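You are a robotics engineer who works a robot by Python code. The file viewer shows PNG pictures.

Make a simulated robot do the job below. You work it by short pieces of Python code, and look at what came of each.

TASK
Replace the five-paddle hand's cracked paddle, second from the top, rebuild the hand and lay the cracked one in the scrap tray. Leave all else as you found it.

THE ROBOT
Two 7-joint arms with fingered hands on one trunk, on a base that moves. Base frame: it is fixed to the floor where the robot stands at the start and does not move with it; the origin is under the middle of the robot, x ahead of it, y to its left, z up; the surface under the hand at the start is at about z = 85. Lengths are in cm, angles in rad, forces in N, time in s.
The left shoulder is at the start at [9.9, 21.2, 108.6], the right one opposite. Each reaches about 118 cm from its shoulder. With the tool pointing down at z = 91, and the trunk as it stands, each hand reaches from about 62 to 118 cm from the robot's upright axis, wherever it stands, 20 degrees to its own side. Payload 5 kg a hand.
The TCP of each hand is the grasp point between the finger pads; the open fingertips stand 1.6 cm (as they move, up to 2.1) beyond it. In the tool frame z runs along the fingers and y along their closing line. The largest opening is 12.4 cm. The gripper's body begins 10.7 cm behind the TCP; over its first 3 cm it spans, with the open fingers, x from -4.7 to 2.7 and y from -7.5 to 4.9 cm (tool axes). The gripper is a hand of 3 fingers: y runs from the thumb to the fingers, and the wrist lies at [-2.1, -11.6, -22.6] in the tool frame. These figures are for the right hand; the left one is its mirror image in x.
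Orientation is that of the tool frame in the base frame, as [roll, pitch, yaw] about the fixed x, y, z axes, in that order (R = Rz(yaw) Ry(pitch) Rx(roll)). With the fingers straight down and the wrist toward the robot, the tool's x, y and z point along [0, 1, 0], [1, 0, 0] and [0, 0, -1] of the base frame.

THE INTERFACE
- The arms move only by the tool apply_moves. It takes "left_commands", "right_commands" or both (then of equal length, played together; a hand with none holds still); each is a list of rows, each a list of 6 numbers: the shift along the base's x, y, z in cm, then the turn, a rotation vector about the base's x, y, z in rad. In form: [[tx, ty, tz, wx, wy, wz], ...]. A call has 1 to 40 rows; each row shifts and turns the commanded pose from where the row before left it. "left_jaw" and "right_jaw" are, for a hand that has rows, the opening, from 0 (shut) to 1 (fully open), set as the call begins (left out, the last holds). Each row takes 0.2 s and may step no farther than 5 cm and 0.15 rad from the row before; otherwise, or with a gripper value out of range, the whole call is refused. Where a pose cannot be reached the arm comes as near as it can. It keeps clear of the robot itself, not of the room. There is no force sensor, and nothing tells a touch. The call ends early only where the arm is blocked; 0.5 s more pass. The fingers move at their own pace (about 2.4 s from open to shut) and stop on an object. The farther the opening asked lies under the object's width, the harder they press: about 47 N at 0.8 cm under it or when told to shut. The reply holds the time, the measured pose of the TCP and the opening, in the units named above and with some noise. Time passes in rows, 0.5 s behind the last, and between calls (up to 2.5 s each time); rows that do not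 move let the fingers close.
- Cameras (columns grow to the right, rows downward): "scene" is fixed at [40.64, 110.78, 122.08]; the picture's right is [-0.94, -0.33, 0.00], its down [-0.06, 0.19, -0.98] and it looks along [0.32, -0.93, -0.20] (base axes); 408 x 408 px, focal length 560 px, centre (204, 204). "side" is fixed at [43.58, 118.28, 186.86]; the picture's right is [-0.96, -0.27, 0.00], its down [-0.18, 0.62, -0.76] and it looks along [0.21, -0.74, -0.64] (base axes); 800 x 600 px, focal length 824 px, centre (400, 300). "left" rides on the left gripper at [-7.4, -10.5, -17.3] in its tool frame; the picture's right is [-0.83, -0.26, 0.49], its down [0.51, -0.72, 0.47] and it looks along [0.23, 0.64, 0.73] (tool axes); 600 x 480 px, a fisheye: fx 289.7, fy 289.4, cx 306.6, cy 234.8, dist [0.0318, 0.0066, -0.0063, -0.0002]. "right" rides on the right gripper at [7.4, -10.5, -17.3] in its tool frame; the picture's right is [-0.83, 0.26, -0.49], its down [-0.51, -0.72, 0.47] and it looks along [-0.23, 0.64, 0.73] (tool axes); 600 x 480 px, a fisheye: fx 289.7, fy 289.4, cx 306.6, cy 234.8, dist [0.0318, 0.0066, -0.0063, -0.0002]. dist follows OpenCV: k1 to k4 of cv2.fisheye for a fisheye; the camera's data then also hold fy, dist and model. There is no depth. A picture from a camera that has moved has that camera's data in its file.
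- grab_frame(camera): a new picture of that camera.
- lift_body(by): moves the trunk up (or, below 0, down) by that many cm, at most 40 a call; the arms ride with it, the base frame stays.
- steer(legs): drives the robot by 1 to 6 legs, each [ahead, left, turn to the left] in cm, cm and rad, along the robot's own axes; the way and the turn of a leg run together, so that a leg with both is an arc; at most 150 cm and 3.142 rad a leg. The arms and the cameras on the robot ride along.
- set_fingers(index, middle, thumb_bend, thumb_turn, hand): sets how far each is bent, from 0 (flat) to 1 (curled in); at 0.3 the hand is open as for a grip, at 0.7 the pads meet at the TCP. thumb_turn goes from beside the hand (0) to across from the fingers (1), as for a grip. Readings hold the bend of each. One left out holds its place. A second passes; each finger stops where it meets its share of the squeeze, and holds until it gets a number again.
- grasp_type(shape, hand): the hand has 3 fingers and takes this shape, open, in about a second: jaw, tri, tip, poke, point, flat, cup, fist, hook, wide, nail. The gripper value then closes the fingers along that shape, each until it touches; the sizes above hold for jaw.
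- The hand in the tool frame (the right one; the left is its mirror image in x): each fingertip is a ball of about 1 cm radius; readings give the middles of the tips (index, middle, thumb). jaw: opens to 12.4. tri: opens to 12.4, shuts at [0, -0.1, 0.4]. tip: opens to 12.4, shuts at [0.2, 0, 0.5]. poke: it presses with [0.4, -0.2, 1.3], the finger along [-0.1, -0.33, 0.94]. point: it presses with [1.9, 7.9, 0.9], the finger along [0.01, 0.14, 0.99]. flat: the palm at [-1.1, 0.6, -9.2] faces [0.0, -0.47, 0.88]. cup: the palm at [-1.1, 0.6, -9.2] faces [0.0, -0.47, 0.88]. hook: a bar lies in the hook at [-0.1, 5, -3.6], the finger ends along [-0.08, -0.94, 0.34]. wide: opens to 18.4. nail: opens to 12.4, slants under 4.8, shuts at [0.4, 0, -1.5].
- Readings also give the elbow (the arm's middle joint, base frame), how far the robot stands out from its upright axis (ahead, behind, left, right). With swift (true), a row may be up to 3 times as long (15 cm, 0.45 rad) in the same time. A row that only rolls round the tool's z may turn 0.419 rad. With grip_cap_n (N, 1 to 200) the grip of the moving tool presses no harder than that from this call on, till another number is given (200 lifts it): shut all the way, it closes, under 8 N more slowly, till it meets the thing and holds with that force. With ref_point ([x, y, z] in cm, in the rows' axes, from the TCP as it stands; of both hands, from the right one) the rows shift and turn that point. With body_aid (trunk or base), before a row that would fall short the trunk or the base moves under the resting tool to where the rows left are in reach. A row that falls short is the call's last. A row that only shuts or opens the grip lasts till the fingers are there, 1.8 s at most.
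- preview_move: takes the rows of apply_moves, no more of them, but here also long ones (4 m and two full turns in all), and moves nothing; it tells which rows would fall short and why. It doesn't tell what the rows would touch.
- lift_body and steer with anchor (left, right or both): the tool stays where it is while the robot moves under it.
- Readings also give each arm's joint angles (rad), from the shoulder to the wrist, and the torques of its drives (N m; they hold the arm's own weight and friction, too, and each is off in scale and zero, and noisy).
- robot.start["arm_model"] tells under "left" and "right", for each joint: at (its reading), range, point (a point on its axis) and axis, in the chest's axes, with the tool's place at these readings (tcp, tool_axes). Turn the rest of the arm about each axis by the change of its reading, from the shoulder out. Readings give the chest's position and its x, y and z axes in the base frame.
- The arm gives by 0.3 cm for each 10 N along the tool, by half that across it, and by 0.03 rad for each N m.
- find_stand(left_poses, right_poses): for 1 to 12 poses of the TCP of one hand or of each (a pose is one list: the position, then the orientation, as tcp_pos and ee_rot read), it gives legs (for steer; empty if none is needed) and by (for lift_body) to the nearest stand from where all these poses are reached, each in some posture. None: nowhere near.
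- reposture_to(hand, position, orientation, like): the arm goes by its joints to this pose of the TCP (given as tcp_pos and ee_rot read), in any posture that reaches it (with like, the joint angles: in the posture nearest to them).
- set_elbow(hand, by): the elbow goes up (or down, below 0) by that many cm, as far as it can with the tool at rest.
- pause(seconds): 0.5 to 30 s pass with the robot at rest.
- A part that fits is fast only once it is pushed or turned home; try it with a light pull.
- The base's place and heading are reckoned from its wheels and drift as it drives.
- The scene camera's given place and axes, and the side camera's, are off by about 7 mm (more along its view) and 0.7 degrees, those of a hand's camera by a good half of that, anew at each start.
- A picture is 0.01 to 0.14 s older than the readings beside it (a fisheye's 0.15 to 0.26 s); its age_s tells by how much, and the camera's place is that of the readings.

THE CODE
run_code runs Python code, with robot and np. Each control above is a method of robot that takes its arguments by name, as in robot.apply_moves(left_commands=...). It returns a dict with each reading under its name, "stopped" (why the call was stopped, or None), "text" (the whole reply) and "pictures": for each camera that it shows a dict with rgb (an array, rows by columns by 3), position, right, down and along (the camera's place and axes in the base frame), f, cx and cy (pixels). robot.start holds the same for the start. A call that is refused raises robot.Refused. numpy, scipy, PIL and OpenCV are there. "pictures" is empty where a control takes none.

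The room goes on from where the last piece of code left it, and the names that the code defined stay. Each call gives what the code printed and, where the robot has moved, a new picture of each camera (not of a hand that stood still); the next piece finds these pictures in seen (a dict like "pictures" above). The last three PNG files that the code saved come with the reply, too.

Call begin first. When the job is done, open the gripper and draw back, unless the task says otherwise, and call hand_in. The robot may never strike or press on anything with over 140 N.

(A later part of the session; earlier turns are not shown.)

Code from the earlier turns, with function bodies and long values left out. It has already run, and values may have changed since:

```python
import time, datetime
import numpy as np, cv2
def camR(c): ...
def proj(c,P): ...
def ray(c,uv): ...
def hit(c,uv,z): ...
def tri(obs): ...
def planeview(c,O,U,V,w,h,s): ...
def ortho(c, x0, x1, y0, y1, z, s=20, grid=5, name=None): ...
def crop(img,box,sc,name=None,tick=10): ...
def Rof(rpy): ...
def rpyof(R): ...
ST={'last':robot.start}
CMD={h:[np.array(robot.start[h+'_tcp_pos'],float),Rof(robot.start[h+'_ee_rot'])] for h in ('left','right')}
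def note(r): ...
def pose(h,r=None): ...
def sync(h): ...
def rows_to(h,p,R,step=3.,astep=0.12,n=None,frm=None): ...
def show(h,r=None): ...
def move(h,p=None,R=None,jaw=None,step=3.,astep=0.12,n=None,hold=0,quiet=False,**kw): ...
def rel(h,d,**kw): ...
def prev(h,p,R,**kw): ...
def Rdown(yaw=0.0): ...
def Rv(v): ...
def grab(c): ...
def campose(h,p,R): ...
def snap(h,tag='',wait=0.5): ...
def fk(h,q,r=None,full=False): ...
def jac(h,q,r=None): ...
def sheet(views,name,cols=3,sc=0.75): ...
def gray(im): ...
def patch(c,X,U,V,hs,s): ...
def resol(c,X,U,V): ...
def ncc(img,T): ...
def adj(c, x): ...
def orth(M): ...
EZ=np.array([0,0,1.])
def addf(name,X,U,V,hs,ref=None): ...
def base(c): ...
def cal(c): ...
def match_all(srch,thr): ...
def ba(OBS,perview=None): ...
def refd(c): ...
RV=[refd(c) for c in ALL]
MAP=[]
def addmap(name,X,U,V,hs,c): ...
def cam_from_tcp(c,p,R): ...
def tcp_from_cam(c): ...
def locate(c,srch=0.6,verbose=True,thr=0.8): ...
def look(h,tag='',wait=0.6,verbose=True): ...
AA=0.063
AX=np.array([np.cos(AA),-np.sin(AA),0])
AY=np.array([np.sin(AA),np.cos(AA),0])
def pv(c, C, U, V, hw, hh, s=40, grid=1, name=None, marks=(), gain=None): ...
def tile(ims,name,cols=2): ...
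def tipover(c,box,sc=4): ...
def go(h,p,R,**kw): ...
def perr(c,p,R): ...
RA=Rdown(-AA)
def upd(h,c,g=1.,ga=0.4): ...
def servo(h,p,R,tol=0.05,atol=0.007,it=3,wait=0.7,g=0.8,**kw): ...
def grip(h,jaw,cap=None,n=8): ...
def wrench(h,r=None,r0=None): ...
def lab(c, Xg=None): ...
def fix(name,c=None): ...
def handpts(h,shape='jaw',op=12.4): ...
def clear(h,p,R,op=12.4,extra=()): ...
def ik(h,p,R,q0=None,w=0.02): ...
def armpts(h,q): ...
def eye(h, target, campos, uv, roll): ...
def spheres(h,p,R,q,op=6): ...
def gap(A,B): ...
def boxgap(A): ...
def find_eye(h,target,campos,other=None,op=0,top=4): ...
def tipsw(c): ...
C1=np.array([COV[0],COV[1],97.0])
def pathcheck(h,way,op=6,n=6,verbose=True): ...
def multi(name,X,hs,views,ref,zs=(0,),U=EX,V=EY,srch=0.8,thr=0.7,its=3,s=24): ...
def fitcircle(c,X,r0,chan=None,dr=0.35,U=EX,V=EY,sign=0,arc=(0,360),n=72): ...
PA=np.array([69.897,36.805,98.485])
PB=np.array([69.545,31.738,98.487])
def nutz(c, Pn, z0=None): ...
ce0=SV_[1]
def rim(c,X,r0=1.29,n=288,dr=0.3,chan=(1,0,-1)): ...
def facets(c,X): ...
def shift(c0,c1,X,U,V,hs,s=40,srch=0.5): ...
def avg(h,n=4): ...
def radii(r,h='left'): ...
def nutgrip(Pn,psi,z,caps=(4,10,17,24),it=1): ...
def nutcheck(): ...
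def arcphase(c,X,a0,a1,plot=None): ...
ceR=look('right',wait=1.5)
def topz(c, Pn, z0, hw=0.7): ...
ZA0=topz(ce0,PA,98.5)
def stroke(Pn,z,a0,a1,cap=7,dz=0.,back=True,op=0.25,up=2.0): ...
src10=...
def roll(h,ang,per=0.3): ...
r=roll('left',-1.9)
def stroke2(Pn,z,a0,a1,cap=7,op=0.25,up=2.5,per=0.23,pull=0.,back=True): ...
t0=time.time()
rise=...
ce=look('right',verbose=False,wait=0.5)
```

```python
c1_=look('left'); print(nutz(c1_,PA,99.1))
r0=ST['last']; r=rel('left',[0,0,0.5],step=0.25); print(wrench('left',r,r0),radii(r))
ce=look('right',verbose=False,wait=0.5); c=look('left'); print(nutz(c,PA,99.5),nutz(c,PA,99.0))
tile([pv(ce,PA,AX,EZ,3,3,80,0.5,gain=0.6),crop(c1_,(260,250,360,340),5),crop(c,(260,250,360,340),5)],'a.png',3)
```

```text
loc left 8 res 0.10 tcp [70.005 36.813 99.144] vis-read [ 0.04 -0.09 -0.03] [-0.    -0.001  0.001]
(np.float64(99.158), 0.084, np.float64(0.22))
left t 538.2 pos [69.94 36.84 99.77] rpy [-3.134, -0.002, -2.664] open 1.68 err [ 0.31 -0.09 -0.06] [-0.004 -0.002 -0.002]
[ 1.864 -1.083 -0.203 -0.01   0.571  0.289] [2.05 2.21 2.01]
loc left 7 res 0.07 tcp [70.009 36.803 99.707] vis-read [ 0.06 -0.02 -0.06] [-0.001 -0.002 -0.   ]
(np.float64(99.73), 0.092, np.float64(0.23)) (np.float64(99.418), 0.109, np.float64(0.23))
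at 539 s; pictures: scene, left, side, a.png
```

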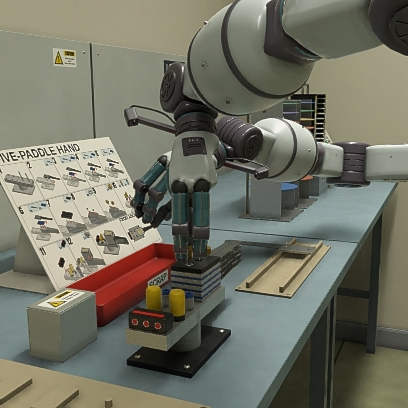

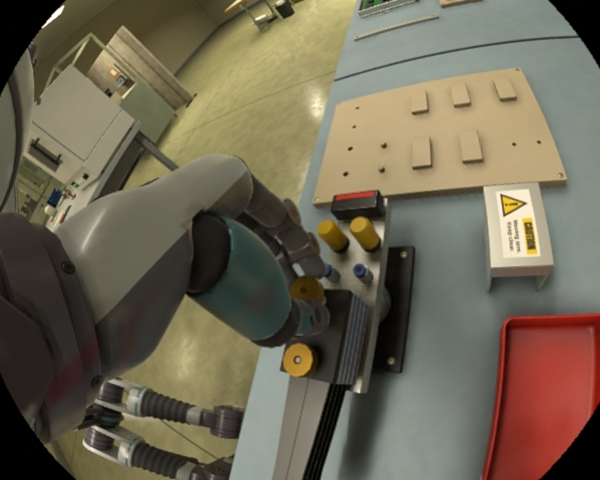

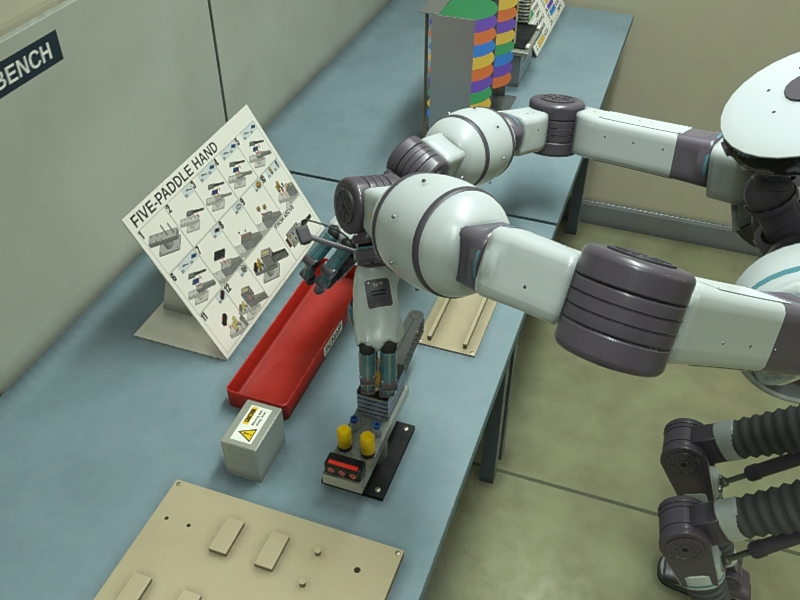

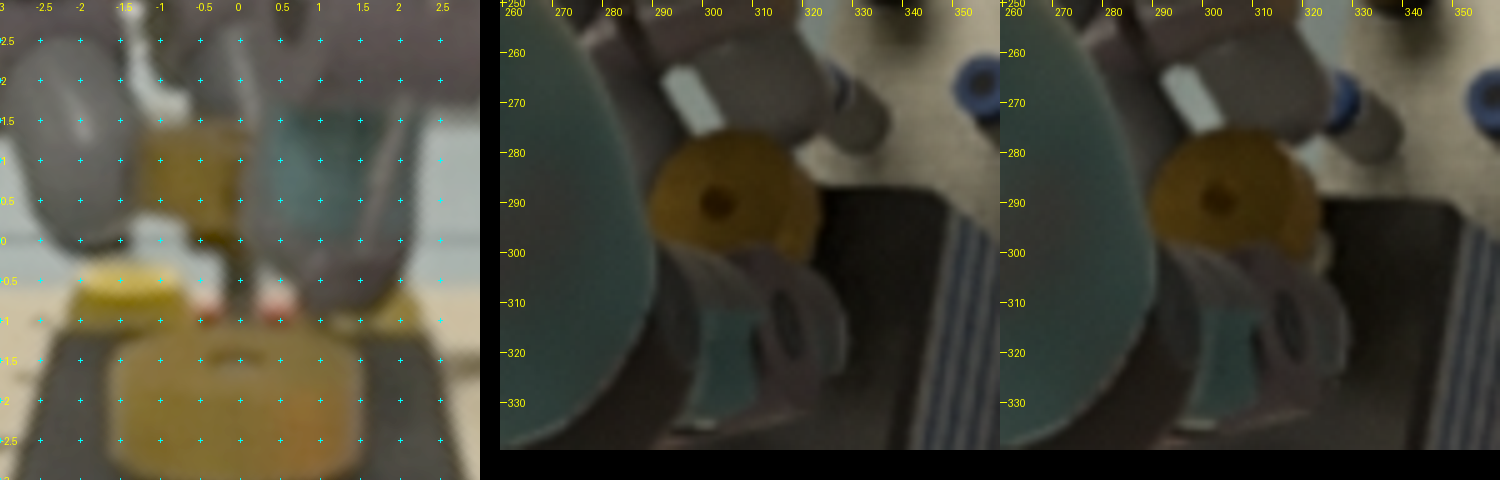

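```python
r=rel('left',[0,0,1.0],step=0.3,quiet=True)
r=rel('left',[0,0,3.5],step=1.0,quiet=True)
r=roll('left',-2.05-AA,0.2)
r=go('left',[76,44,104],RA,quiet=True)
c=look('left',wait=1.0); ce=look('right'); cA=c
r=go('left',[78,72,100],RA,quiet=True,step=2.5)
c=look('left',wait=1.0); cPB=c
C2=np.array([82,66,87.1])
tile([pv(cA,C1,-AY,AX,5,3.5,60),pv(ce,C1+[0,0,1],AX,EZ,5,3.5,60,1,gain=0.7)],'a.png')
tile([pv(v,C2,-AY,AX,11,13,30,2) for v in (RV[11],cPB)],'b.png')
```

```text
loc left 11 res 0.07 tcp [ 76.016  44.06  103.92 ] vis-read [ 0.01 -0.01  0.04] [-0.    -0.002 -0.002]
loc right 7 res 0.10 tcp [84.735 17.714 99.422] vis-read [-0.05  0.01 -0.11] [-0.001  0.     0.003]
loc left 9 res 0.05 tcp [78.001 72.023 99.999] vis-read [ 0.12  0.   -0.03] [-0.001 -0.    -0.001]
at 551 s; pictures: scene, left, side, a.png, b.png
```

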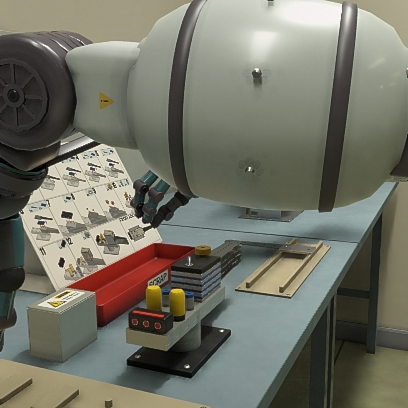

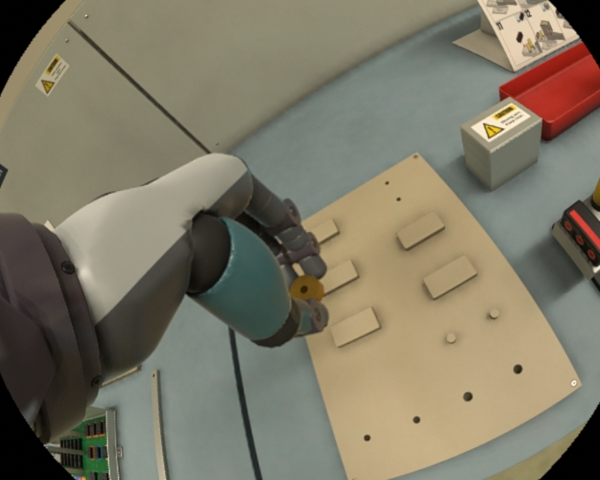

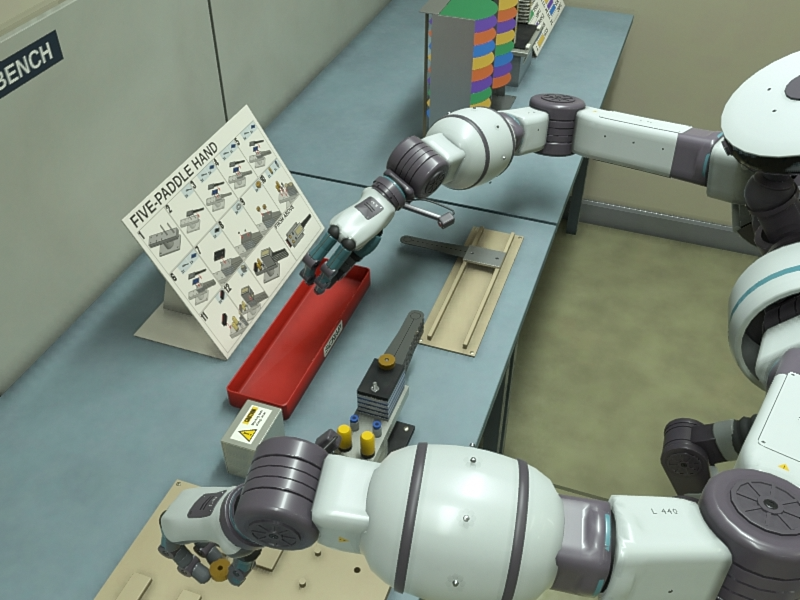

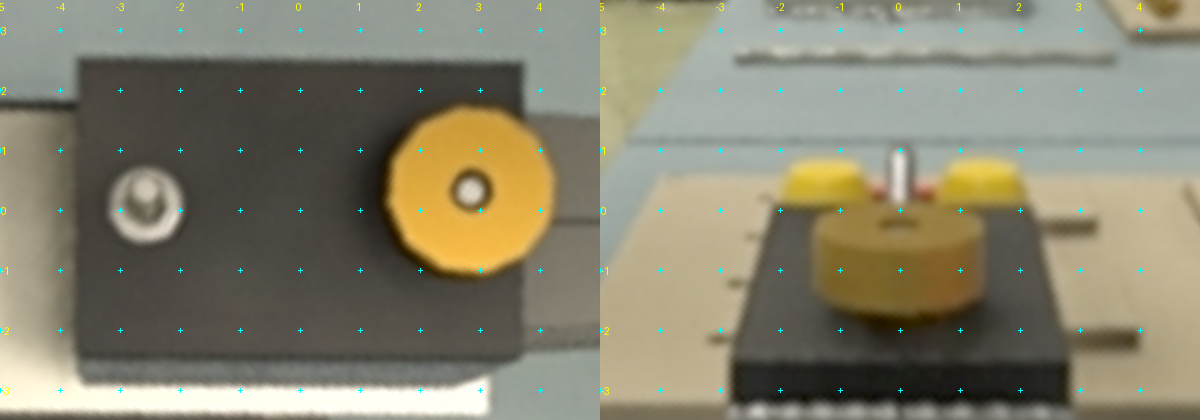

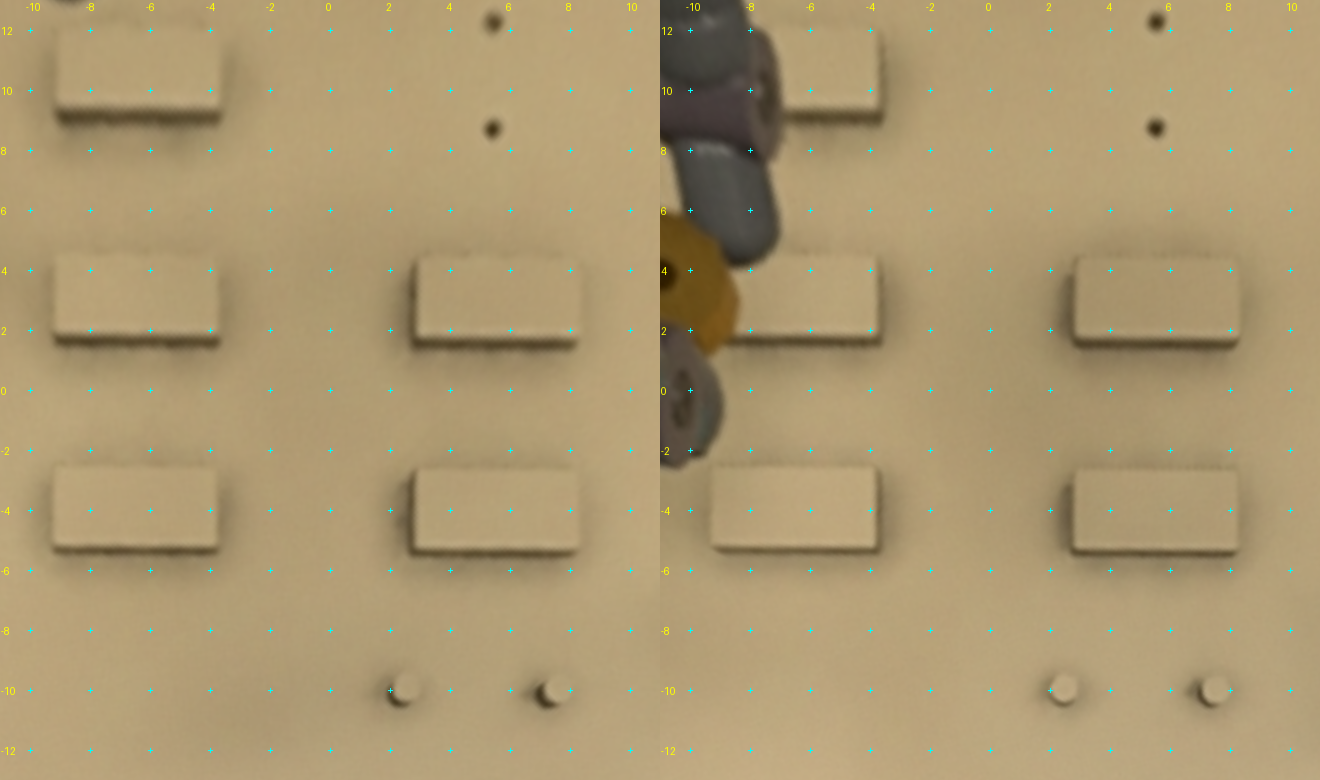

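```python
def B2(a,b,z=87.15): 
    X=C2-a*AY+b*AX; X[2]=z; return X
PED=[B2(5.55,-3.95),B2(5.6,3.1),B2(-6.5,-3.85),B2(-6.45,3.2)]; print(PED)
def touchdown(h,dz=0.1,n=8,thr=2.0,lag=0.12):
    c0=look(h,wait=0.5,verbose=False); r0=avg(h,2); z0=c0['vp'][2]; k0=CMD[h][0][2]
    for k in range(n):
        r=rel(h,[0,0,-dz],quiet=True); c=look(h,wait=0.5,verbose=False); F=wrench(h,ST['last'],r0); l=(c['vp'][2]-z0)-(CMD[h][0][2]-k0)
        print('  down',np.round(c['vp'],2),'lag %.2f'%l,np.round(F[:3],1))
        if l>lag and F[2]<-thr: break
    return c
NA=PED[2]+0.25*AX
c=servo('left',[NA[0],NA[1],89.0],RA,step=1.5,it=1)
c=touchdown('left',0.12,8)
cd=fix('side')
tile([crop(c,(250,240,370,350),5),crop(cd,(140,510,280,600),5)],'a.png')
```

```text
[array([77.708, 60.71 , 87.15 ]), array([84.741, 60.216, 87.15 ]), array([78.567, 72.729, 87.15 ]), array([85.6  , 72.236, 87.15 ])]
 servo left n 6 err [ 0.058  0.022 -0.094] [-0.002 -0.002 -0.006] read-vis [ 0.01 -0.06 -0.04]
 servo left n 6 err [0.052 0.03  0.024] [-0.003 -0.002  0.003] read-vis [-0.03  0.02 -0.09]
  down [78.87 72.74 88.91] lag 0.02 [-2.1 -1.   0.6]
  down [78.81 72.71 88.83] lag 0.06 [-0.3 -0.7 -1.4]
  down [78.8 72.7 88.8] lag 0.15 [-3.9 -2.6 -3. ]
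at 559 s; pictures: scene, left, side, a.png
```

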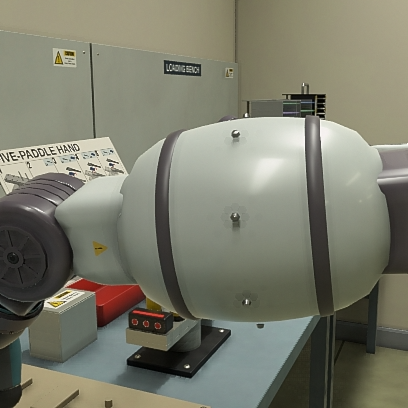

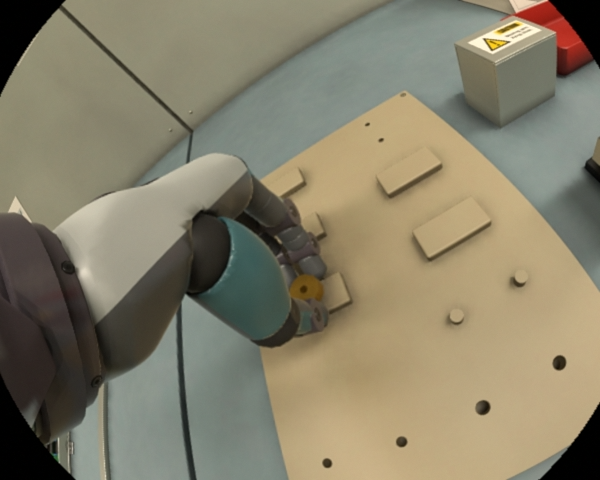

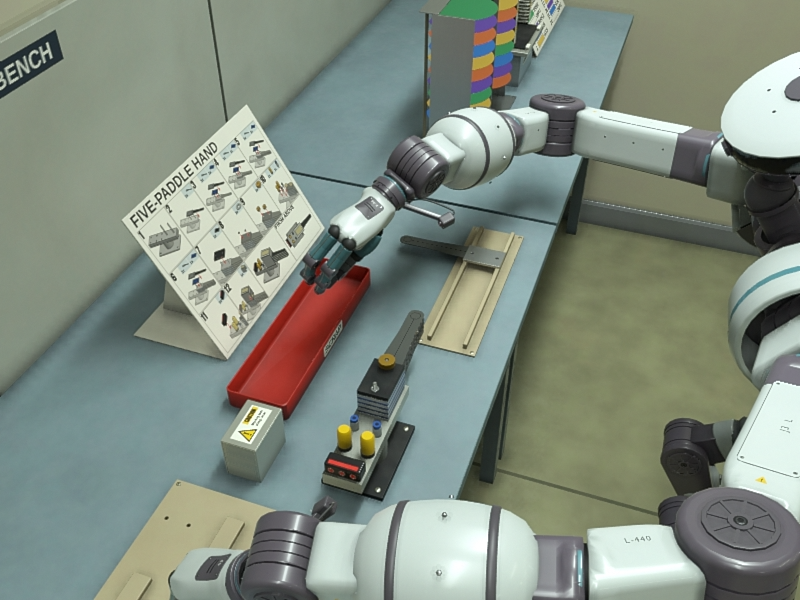

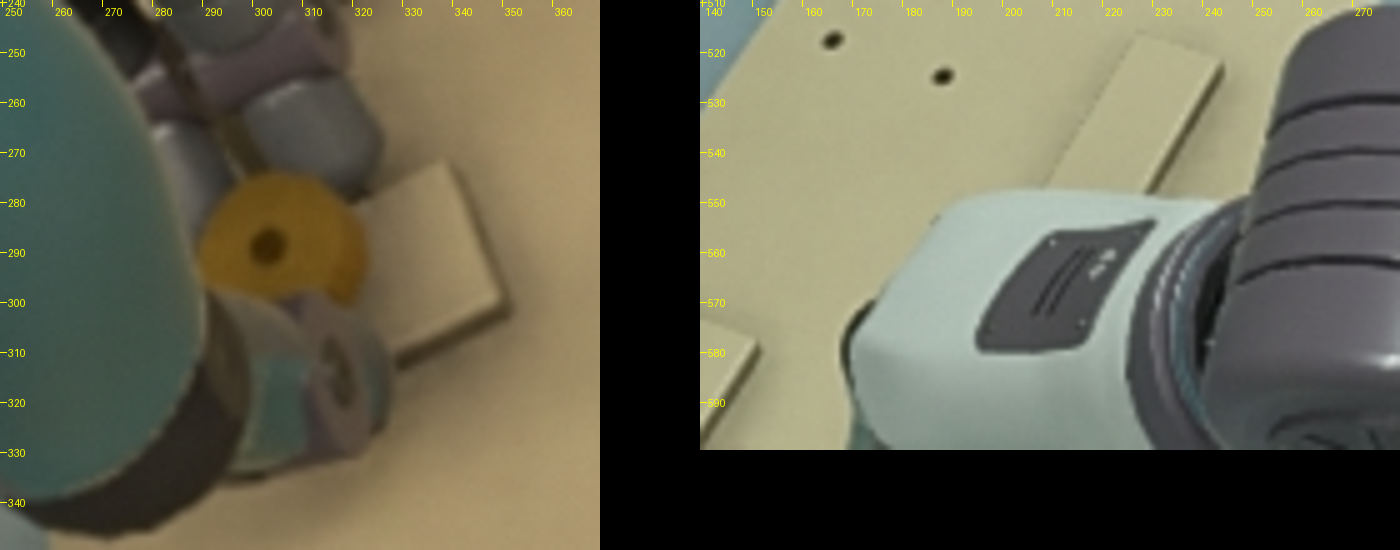

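```python
X=PED[0]-2.7*AY-1.4*AX
X=multi('pedcorner',X,1.0,[c,cPB,RV[11],RV[10]],cPB,srch=0.6)
X=PED[0]+2.7*AY-1.4*AX
X=multi('pedcorner',X,1.0,[c,cPB,RV[11],RV[10]],cPB,srch=0.6)
tile([pv(v,np.r_[PED[0][:2],z],-AY,AX,3.5,2.2,55,0.5) for z in (87.15,87.35) for v in (c,cPB,RV[10])],'a.png',3)
```

```text
pedcorner [76.178 58.074 87.081] 4 [0.2 0.1 0.1 0. ]
pedcorner [76.426 63.536 87.225] 4 [0.22 0.14 0.1  0.1 ]
at 559 s; pictures: a.png
```

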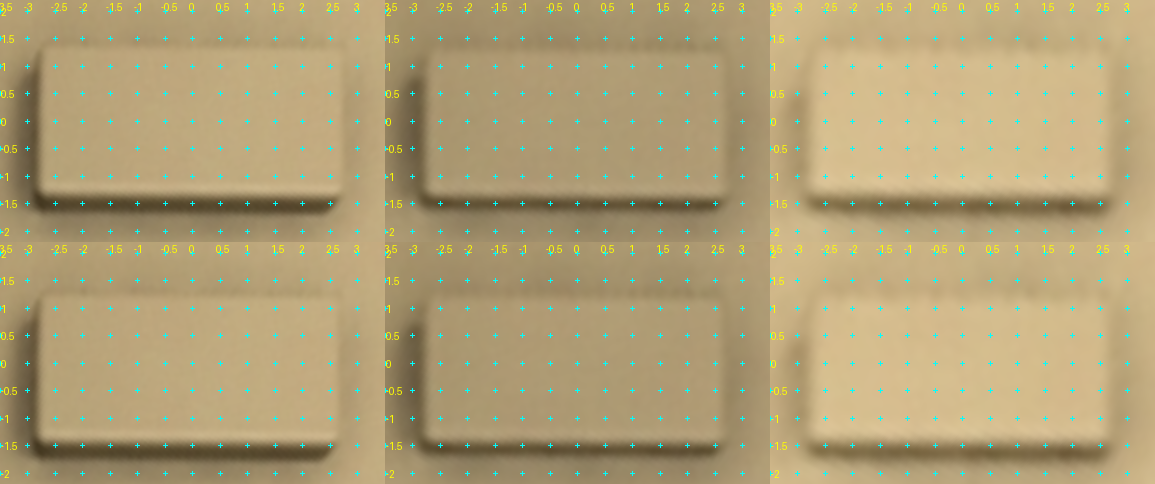

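```python
r=rel('left',[0,0,0.05],quiet=True)
for j in (0.19,0.23,0.30): r=grip('left',j,7,3)
r=rel('left',[0,0,3],step=0.8,quiet=True)
r=rel('left',[3,5,3],quiet=True)
c=look('left'); cNA=c
Xn,rn,e=fitcircle(c,[NA[0],NA[1],88.75],1.3,[0.3,1,-1.5],sign=-1); print(Xn,rn,e)
print(fitcircle(c,Xn,0.3,[1,0,0],dr=0.2,sign=1))
tile([pv(c,[NA[0],NA[1],88.75],-AY,AX,3.5,3,70,1)],'a.png',1)
```

```text
grip left open 2.3 tips [[-1.32, 1.9, 0.5], [1.29, 2.08, 0.44], [-0.07, -2.43, 0.39]] bend [0.64, 0.62, 0.62, 1.0] pos [78.73, 72.82, 88.74]
grip left open 2.74 tips [[-1.36, 2.34, 0.48], [1.19, 2.41, 0.46], [0.05, -2.47, 0.35]] bend [0.61, 0.6, 0.61, 1.0] pos [78.74, 72.82, 88.75]
grip left open 3.61 tips [[-1.14, 2.73, 0.52], [1.26, 2.74, 0.52], [0.04, -2.84, 0.37]] bend [0.58, 0.58, 0.59, 1.0] pos [78.74, 72.82, 88.75]
loc left 5 res 0.06 tcp [81.885 77.68  94.712] vis-read [ 0.11 -0.15 -0.03] [-0.001 -0.    -0.001]
[78.942 72.648 88.75 ] 1.2928621930911857 0.025048466276975545
(array([79.009, 72.651, 88.75 ]), np.float64(0.3135007634758167), np.float64(0.0046351605131624285))
at 566 s; pictures: scene, left, side, a.png
```

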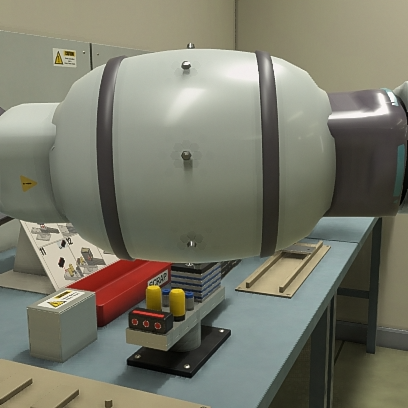

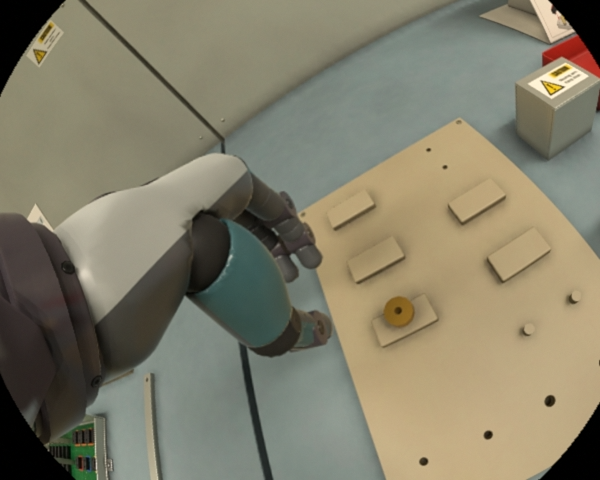

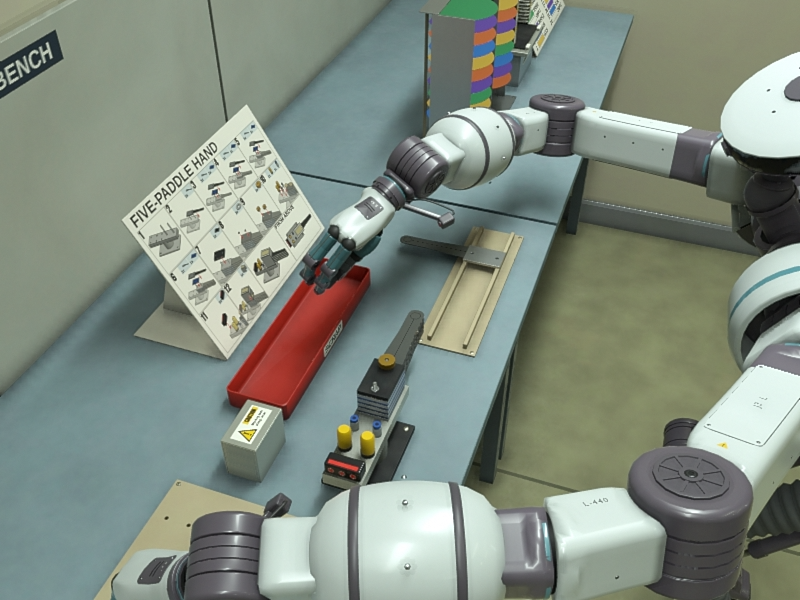

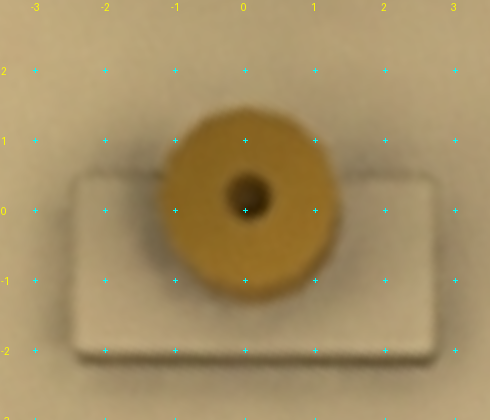

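```python
r=go('left',[80,60,106],RA,quiet=True,jaw=0.25)
r=go('left',[PB[0],PB[1]+3,106],RA,quiet=True)
res=pathcheck('left',[([PB[0],PB[1],101],Rdown(y)) for y in (-0.06,-1.2,-2.0,-2.5,-1.5,-0.5,0.5,1.5,2.05)],3,n=2)
ce=look('right'); ZB0=98.487
def borez(c,Pn,z0):
    # dark bore seen from the low eye: its darkest line
    X=np.array([Pn[0],Pn[1],0.]); zs=np.arange(z0-0.25,z0+0.35,0.01); g=gray(c['rgb'])
    Pp=X+np.linspace(-0.15,0.15,5)[:,None,None]*AX+zs[None,:,None]*EZ
    uv=proj(c,Pp).astype(np.float32); pr=cv2.remap(g,uv[...,0],uv[...,1],cv2.INTER_CUBIC).mean(0)
    w=np.maximum(pr.min()+0.4*(np.median(pr)-pr.min())-pr,0); return round(float((w*zs).sum()/w.sum()),3)
print(borez(ce,PB,98.5))
```

```text
leg box 1.1 other 10.5 ik 0.00 [ 0.01  1.99  0.8   2.1   1.45 -1.05  0.88]
  leg box 1.1 other 9.5 ik 0.00 [-0.24  1.99  1.    1.79  2.26 -1.1  -0.74]
  leg box 1.1 other 10.2 ik 0.00 [-0.42  2.15  1.14  1.54  2.49 -1.55 -1.51]
  leg box 1.1 other 11.9 ik 0.00 [-0.47  2.26  1.17  1.46  2.47 -1.82 -1.9 ]
  leg box 1.1 other 10.0 ik 0.00 [-0.27  2.06  1.    1.69  2.43 -1.23 -1.09]
  leg box 1.1 other 9.5 ik 0.00 [ 0.11  2.01  0.64  2.    1.81 -0.84  0.21]
  leg box 1.1 other 10.7 ik 0.00 [ 0.21  2.31  0.49  2.12  1.43 -1.11  1.58]
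  leg box 1.1 other 6.0 ik 0.00 [ 0.02  2.52  0.62  1.92  1.75 -1.61  2.38]
  leg box 1.1 other 5.8 ik 0.00 [-0.14  2.52  0.75  1.74  1.96 -1.86  2.8 ]
loc right 7 res 0.10 tcp [84.73  17.713 99.429] vis-read [-0.06  0.   -0.1 ] [-0.001 -0.     0.003]
98.524
at 572 s; pictures: scene, left, side
```

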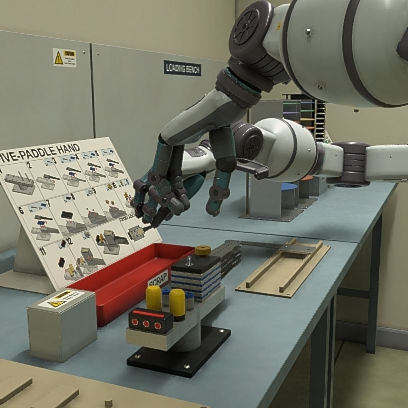

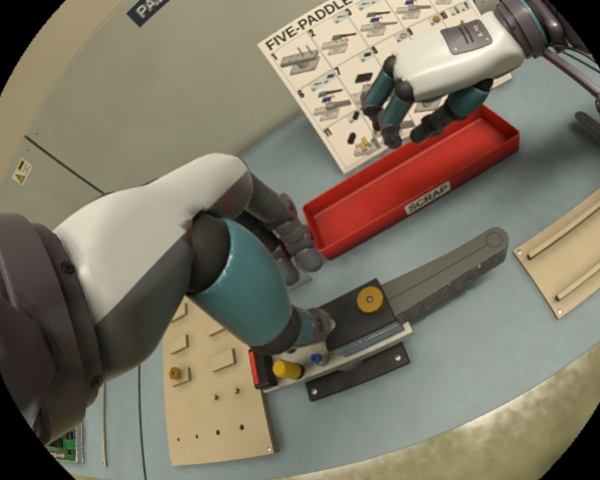

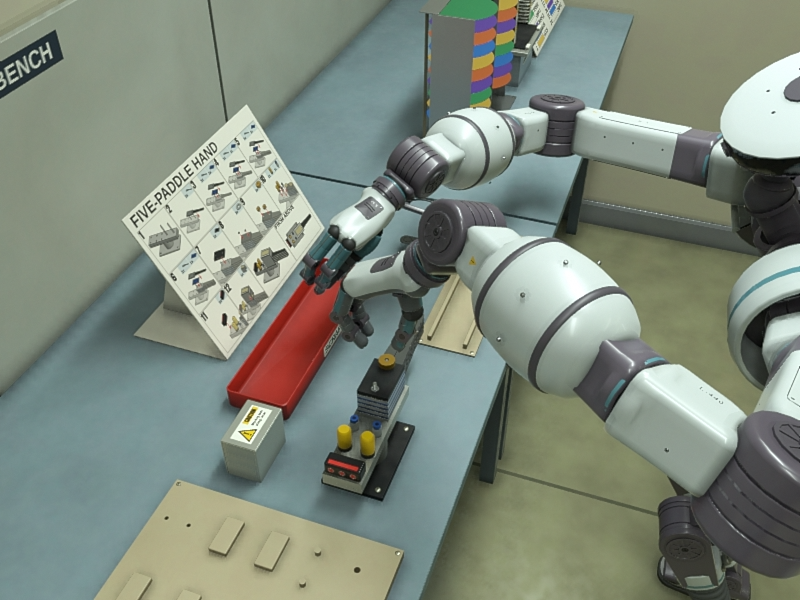

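```python
ZB0=borez(ce,PB,98.5); riseB=0.
c=servo('left',[PB[0],PB[1],101.3],RA,it=1)
r=roll('left',-2.5+AA,0.35)
t0=time.time()
for k in range(9):
    s=stroke2(PB,98.62+riseB*0.8,-2.5,1.9,pull=0.35 if riseB>0.28 else 0,cap=8)
    if s!='ok': print(s); break
    ce=look('right',verbose=False,wait=0.5); riseB=borez(ce,PB,ZB0+riseB+0.04)-ZB0; print('rise',round(riseB,3))
ce=look('right',verbose=False,wait=0.5)
tile([pv(ce,PB,AX,EZ,3,3,80,0.5,gain=0.6),crop(fix('scene'),(150,210,240,290),6)],'a.png',2)
print(time.time()-t0)
```

```text
servo left n 12 err [-0.139  0.054 -0.036] [-0.002 -0.002  0.003] read-vis [-0.01  0.11 -0.01]
 servo left n 12 err [-0.029  0.014 -0.029] [-0.002 -0.002  0.003] read-vis [-0.05  0.15 -0.02]
stroke [1.77 1.78 1.68] [1.79 1.85 1.71] [69.46, 31.67, 98.68] 0.86 rise 0.023
stroke [1.72 1.91 1.84] [1.6  1.68 1.54] [69.52, 31.67, 98.58] 1.03 rise 0.109
stroke [2.13 2.06 2.09] [2.04 2.07 1.95] [69.52, 31.78, 98.76] 1.57 rise 0.159
stroke [2.16 2.07 2.03] [2.16 2.07 2.02] [69.5, 31.67, 98.76] 1.9 rise 0.216
stroke [2.12 2.25 2.11] [1.98 2.02 1.97] [69.55, 31.68, 98.9] 1.67 rise 0.29
stroke [2.1  2.   2.04] [2.1  2.12 2.01] [69.68, 31.64, 98.85] 1.74 pull dz 0.32 Fz 1.2 free?
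176.98084354400635
at 651 s; pictures: scene, left, side, a.png
```

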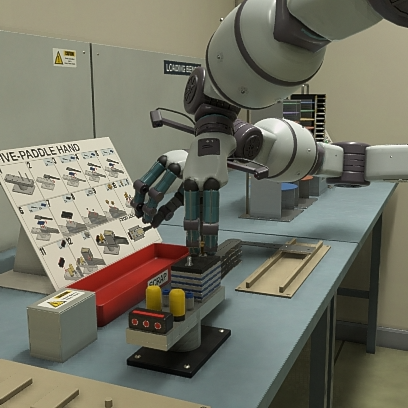

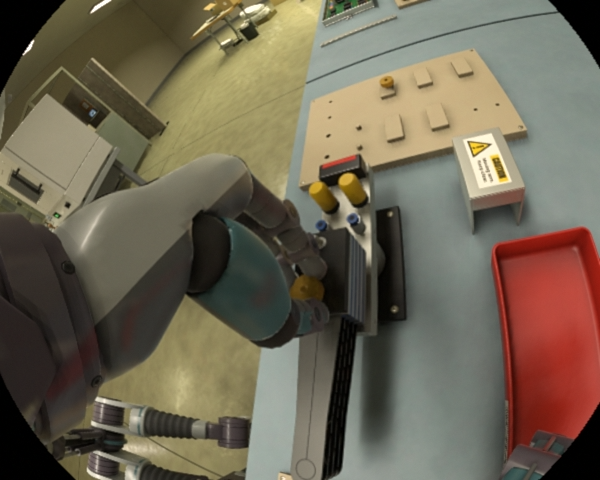

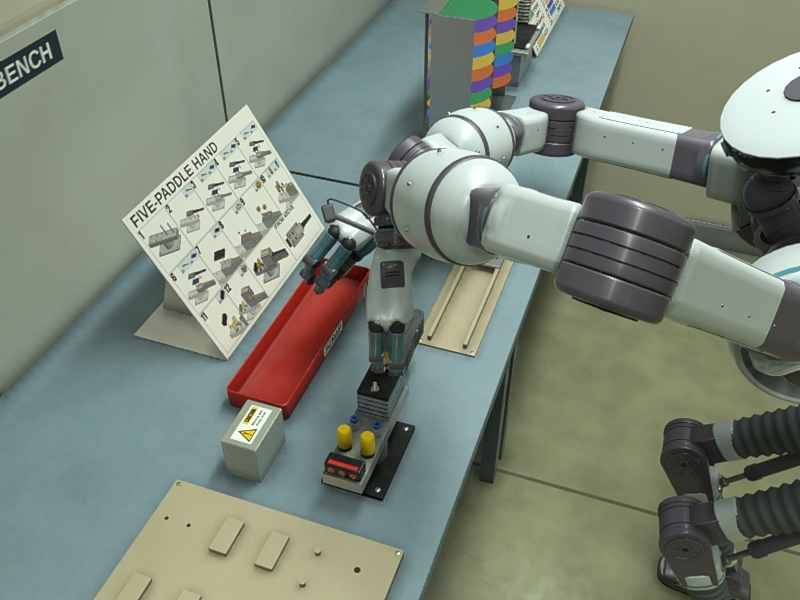

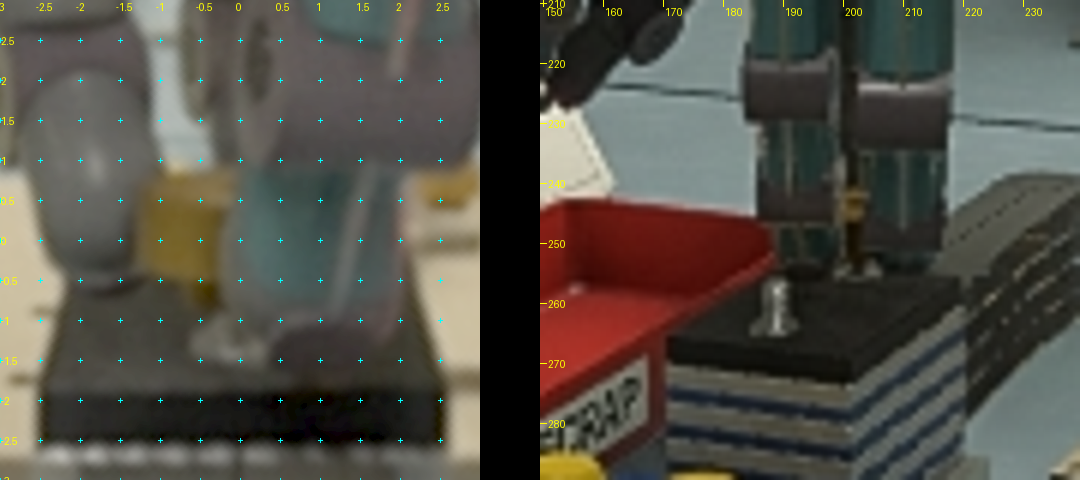

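```python
r0=ST['last']; r=rel('left',[0,0,0.6],step=0.2); print(wrench('left',r,r0),radii(r))
c=look('left'); z=nutz(c,PB,99.7); print(z)
if z[0]>99.45:
    r=rel('left',[0,0,1.0],step=0.3,quiet=True)
    r=rel('left',[0,0,3.5],step=1.0,quiet=True)
    r=roll('left',-1.9-AA,0.2)
    r=go('left',[76,44,104],RA,quiet=True)
    cB=look('left',wait=1.0); ceB=look('right')
    tile([pv(cB,C1,-AY,AX,5,3.5,60),pv(ceB,C1,AX,EZ,5,4.5,60,1,gain=0.7)],'a.png')
    r=go('left',[84,72,100],RA,quiet=True,step=2.5)
    NB=PED[3]+0.25*AX
    c=servo('left',[NB[0],NB[1],89.1],RA,step=1.5,it=1)
    c=touchdown('left',0.12,8)
```

```text
left t 652.2 pos [69.52 31.85 99.84] rpy [-3.135, -0.007, -2.802] open 1.66 err [ 0.18  0.05 -0.08] [-0.006  0.003  0.009]
[ 0.839 -1.768 -0.205 -0.353  0.13   0.039] [2.1  2.12 1.92]
loc left 7 res 0.10 tcp [69.627 31.716 99.816] vis-read [ 0.09 -0.11 -0.03] [ 0.    -0.001 -0.001]
(np.float64(100.037), 0.049, np.float64(0.2))
loc left 13 res 0.05 tcp [ 75.959  44.09  103.982] vis-read [-0.03 -0.03  0.05] [ 0.    -0.001 -0.001]
loc right 7 res 0.10 tcp [84.733 17.711 99.426] vis-read [-0.02  0.09 -0.08] [-0.     0.     0.003]
 servo left n 2 err [0.115 0.043 0.144] [0.006 0.001 0.009] read-vis [0.02 0.02 0.01]
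 servo left n 2 err [ 0.105 -0.03  -0.077] [0.006 0.001 0.009] read-vis [-0.01  0.02 -0.05]
  down [85.74 72.2  89.07] lag 0.18 [ 2.1  1.7 -0.3]
  down [85.74 72.2  89.04] lag 0.27 [-1.3 -1.  -1.4]
  down [85.79 72.17 88.9 ] lag 0.25 [-1.5 -1.  -3.5]
at 672 s; pictures: scene, left, side, a.png
```

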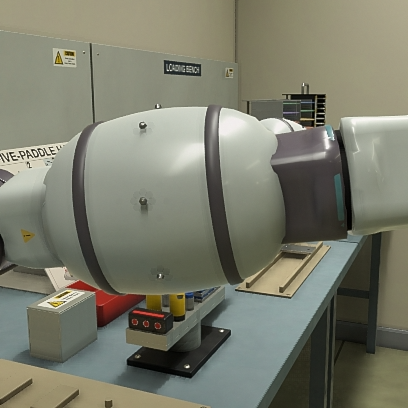

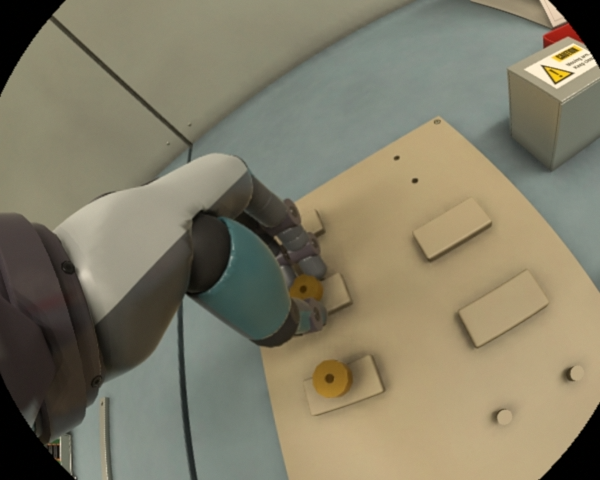

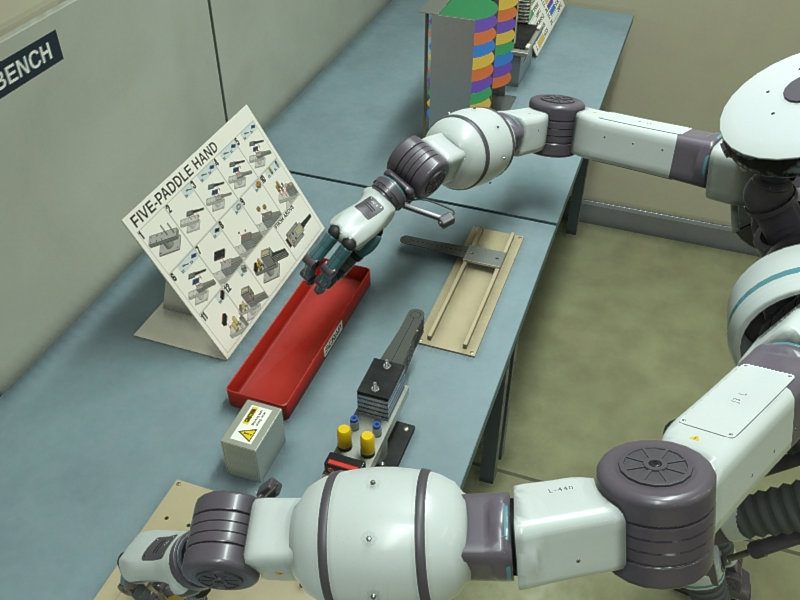

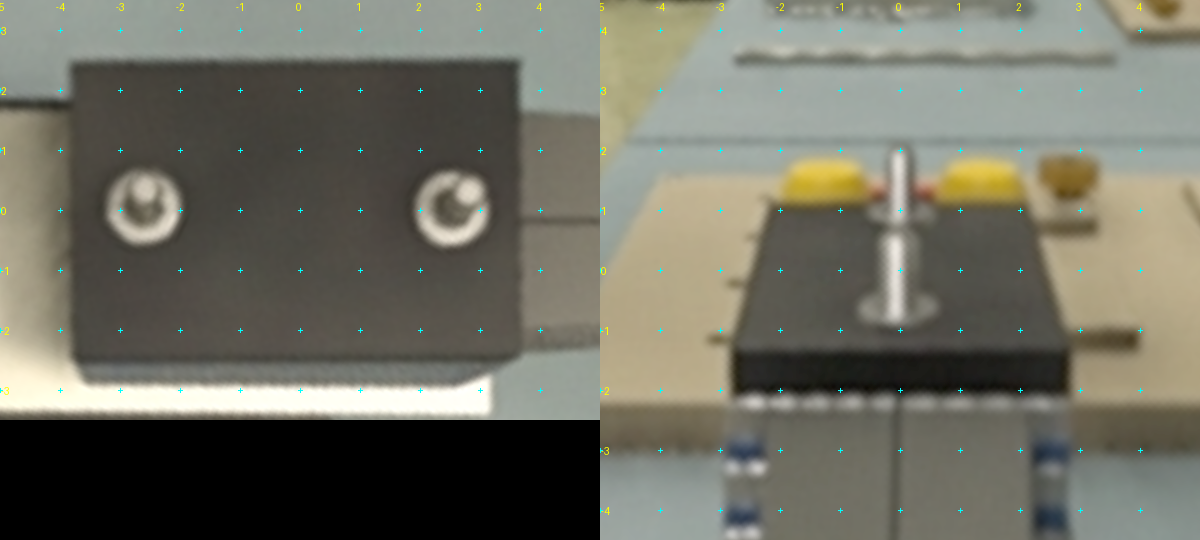

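```python
r=rel('left',[0,0,-0.05],quiet=True)
for j in (0.19,0.23,0.30): r=grip('left',j,7,3)
r=rel('left',[0,0,3],step=0.8,quiet=True)
r=rel('left',[0,5,3],quiet=True)
c=look('left'); cNB=c
Xn,rn,e=fitcircle(c,[NB[0],NB[1],88.75],0.3,[1,0,0],dr=0.3,sign=1); print(Xn,rn,e)
tile([pv(c,[82,72.5,88.75],-AY,AX,4,6,50,1)],'a.png',1)
```

```text
grip left open 2.43 tips [[-1.37, 2.01, 0.38], [1.3, 1.99, 0.36], [0.17, -2.39, 0.25]] bend [0.64, 0.63, 0.62, 1.0] pos [85.86, 72.27, 88.65]
grip left open 2.97 tips [[-1.31, 2.31, 0.38], [1.31, 2.39, 0.42], [0.03, -2.64, 0.37]] bend [0.61, 0.61, 0.61, 1.0] pos [85.87, 72.27, 88.63]
grip left open 3.73 tips [[-1.25, 2.85, 0.43], [1.19, 2.91, 0.43], [-0.08, -2.99, 0.37]] bend [0.58, 0.58, 0.59, 1.0] pos [85.87, 72.28, 88.63]
loc left 2 res 0.04 tcp [85.667 77.137 94.748] vis-read [ 0.03 -0.02  0.02] [-0. -0.  0.]
[86.026 72.236 88.75 ] 0.30988724412808216 0.003826378836837646
at 679 s; pictures: scene, left, side, a.png
```

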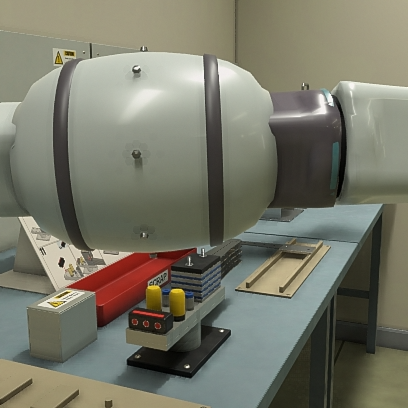

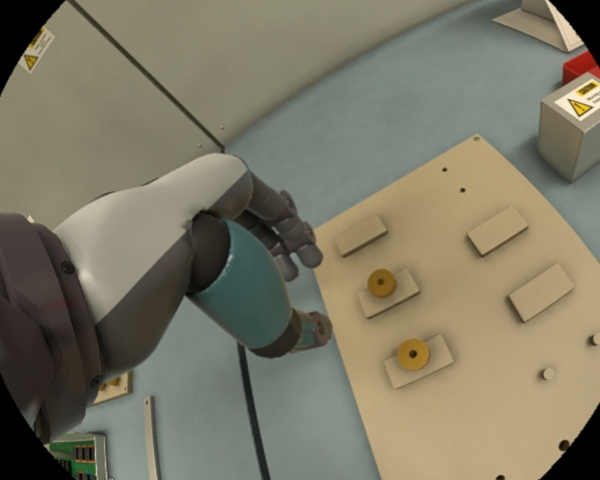

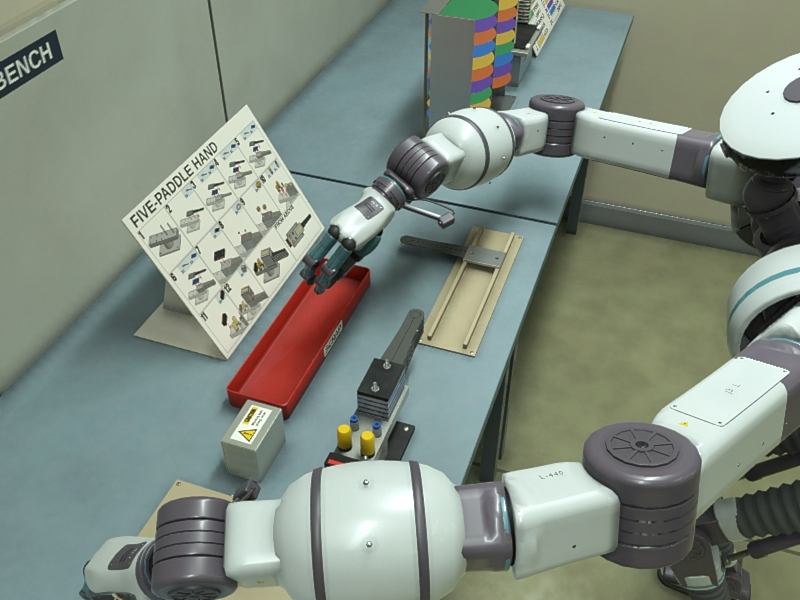

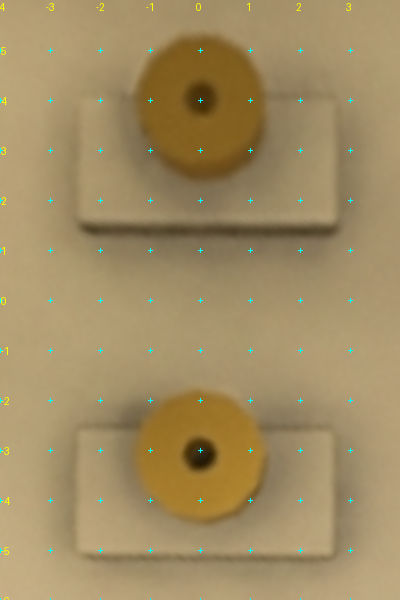

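```python
# second templates for the board's holes from a closer view
old={m['name']:m for m in MAP}
for nm in ('pb0','pb1','pb2','pb3','pb4','pb5','pb6'):
    m=old[nm]; addmap(nm+'b',m['X'],m['U'],m['V'],1.0,cNA if nm in('pb4','pb5','pb0','pb1','pb2') else cPB)
print(len(MAP))
locate(cNB); locate(cNA)
MID=(PA+PB)/2; MID[2]=96.0
ang=np.arctan2((PA-PB)[0],(PA-PB)[1]); print(MID,ang)
# pin tips
for nm,Pn in (('A',PA),('B',PB)):
    for z in (98.3,98.4,98.5):
        print(nm,z,fitcircle(cB,[Pn[0],Pn[1],z],0.22,dr=0.12,sign=-1))
Ff=MID-3.7*AY; Ff[2]=95.5
tile([pv(ce0,Ff,AX,EZ,3.2,3.8,80,0.5,gain=0.7),pv(ceB,Ff,AX,EZ,3.2,3.8,80,0.5,gain=0.7)],'a.png')
tile([pv(ceB,np.r_[PA[:2],97.8],AX,EZ,1.2,1.2,200,0.25),pv(ceB,np.r_[PB[:2],97.8],AX,EZ,1.2,1.2,200,0.25),pv(fix('scene'),np.r_[PA[:2],97.8],AX,EZ,1.2,1.2,200,0.25)],'b.png',3)
```

```text
38
loc left 4 res 0.04 tcp [85.671 77.14  94.746] vis-read [ 0.03 -0.02  0.02] [-0. -0.  0.]
loc left 9 res 0.04 tcp [81.885 77.68  94.712] vis-read [ 0.11 -0.15 -0.03] [-0.001 -0.    -0.001]
[69.721 34.272 96.   ] 0.06935768467788209
A 98.3 (array([69.937, 36.816, 98.3  ]), np.float64(0.19243755534137236), np.float64(0.016404972264038975))
A 98.4 (array([69.919, 36.814, 98.4  ]), np.float64(0.19489713740048886), np.float64(0.018978942850615466))
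A 98.5 (array([69.9  , 36.814, 98.5  ]), np.float64(0.1960023238983651), np.float64(0.019099506042784528))
B 98.3 (array([69.583, 31.692, 98.3  ]), np.float64(0.20298348239700634), np.float64(0.00902870610283893))
B 98.4 (array([69.562, 31.715, 98.4  ]), np.float64(0.201905355109117), np.float64(0.00969924583263633))
B 98.5 (array([69.541, 31.739, 98.5  ]), np.float64(0.20114956080488186), np.float64(0.008234886711033909))
at 679 s; pictures: a.png, b.png
```

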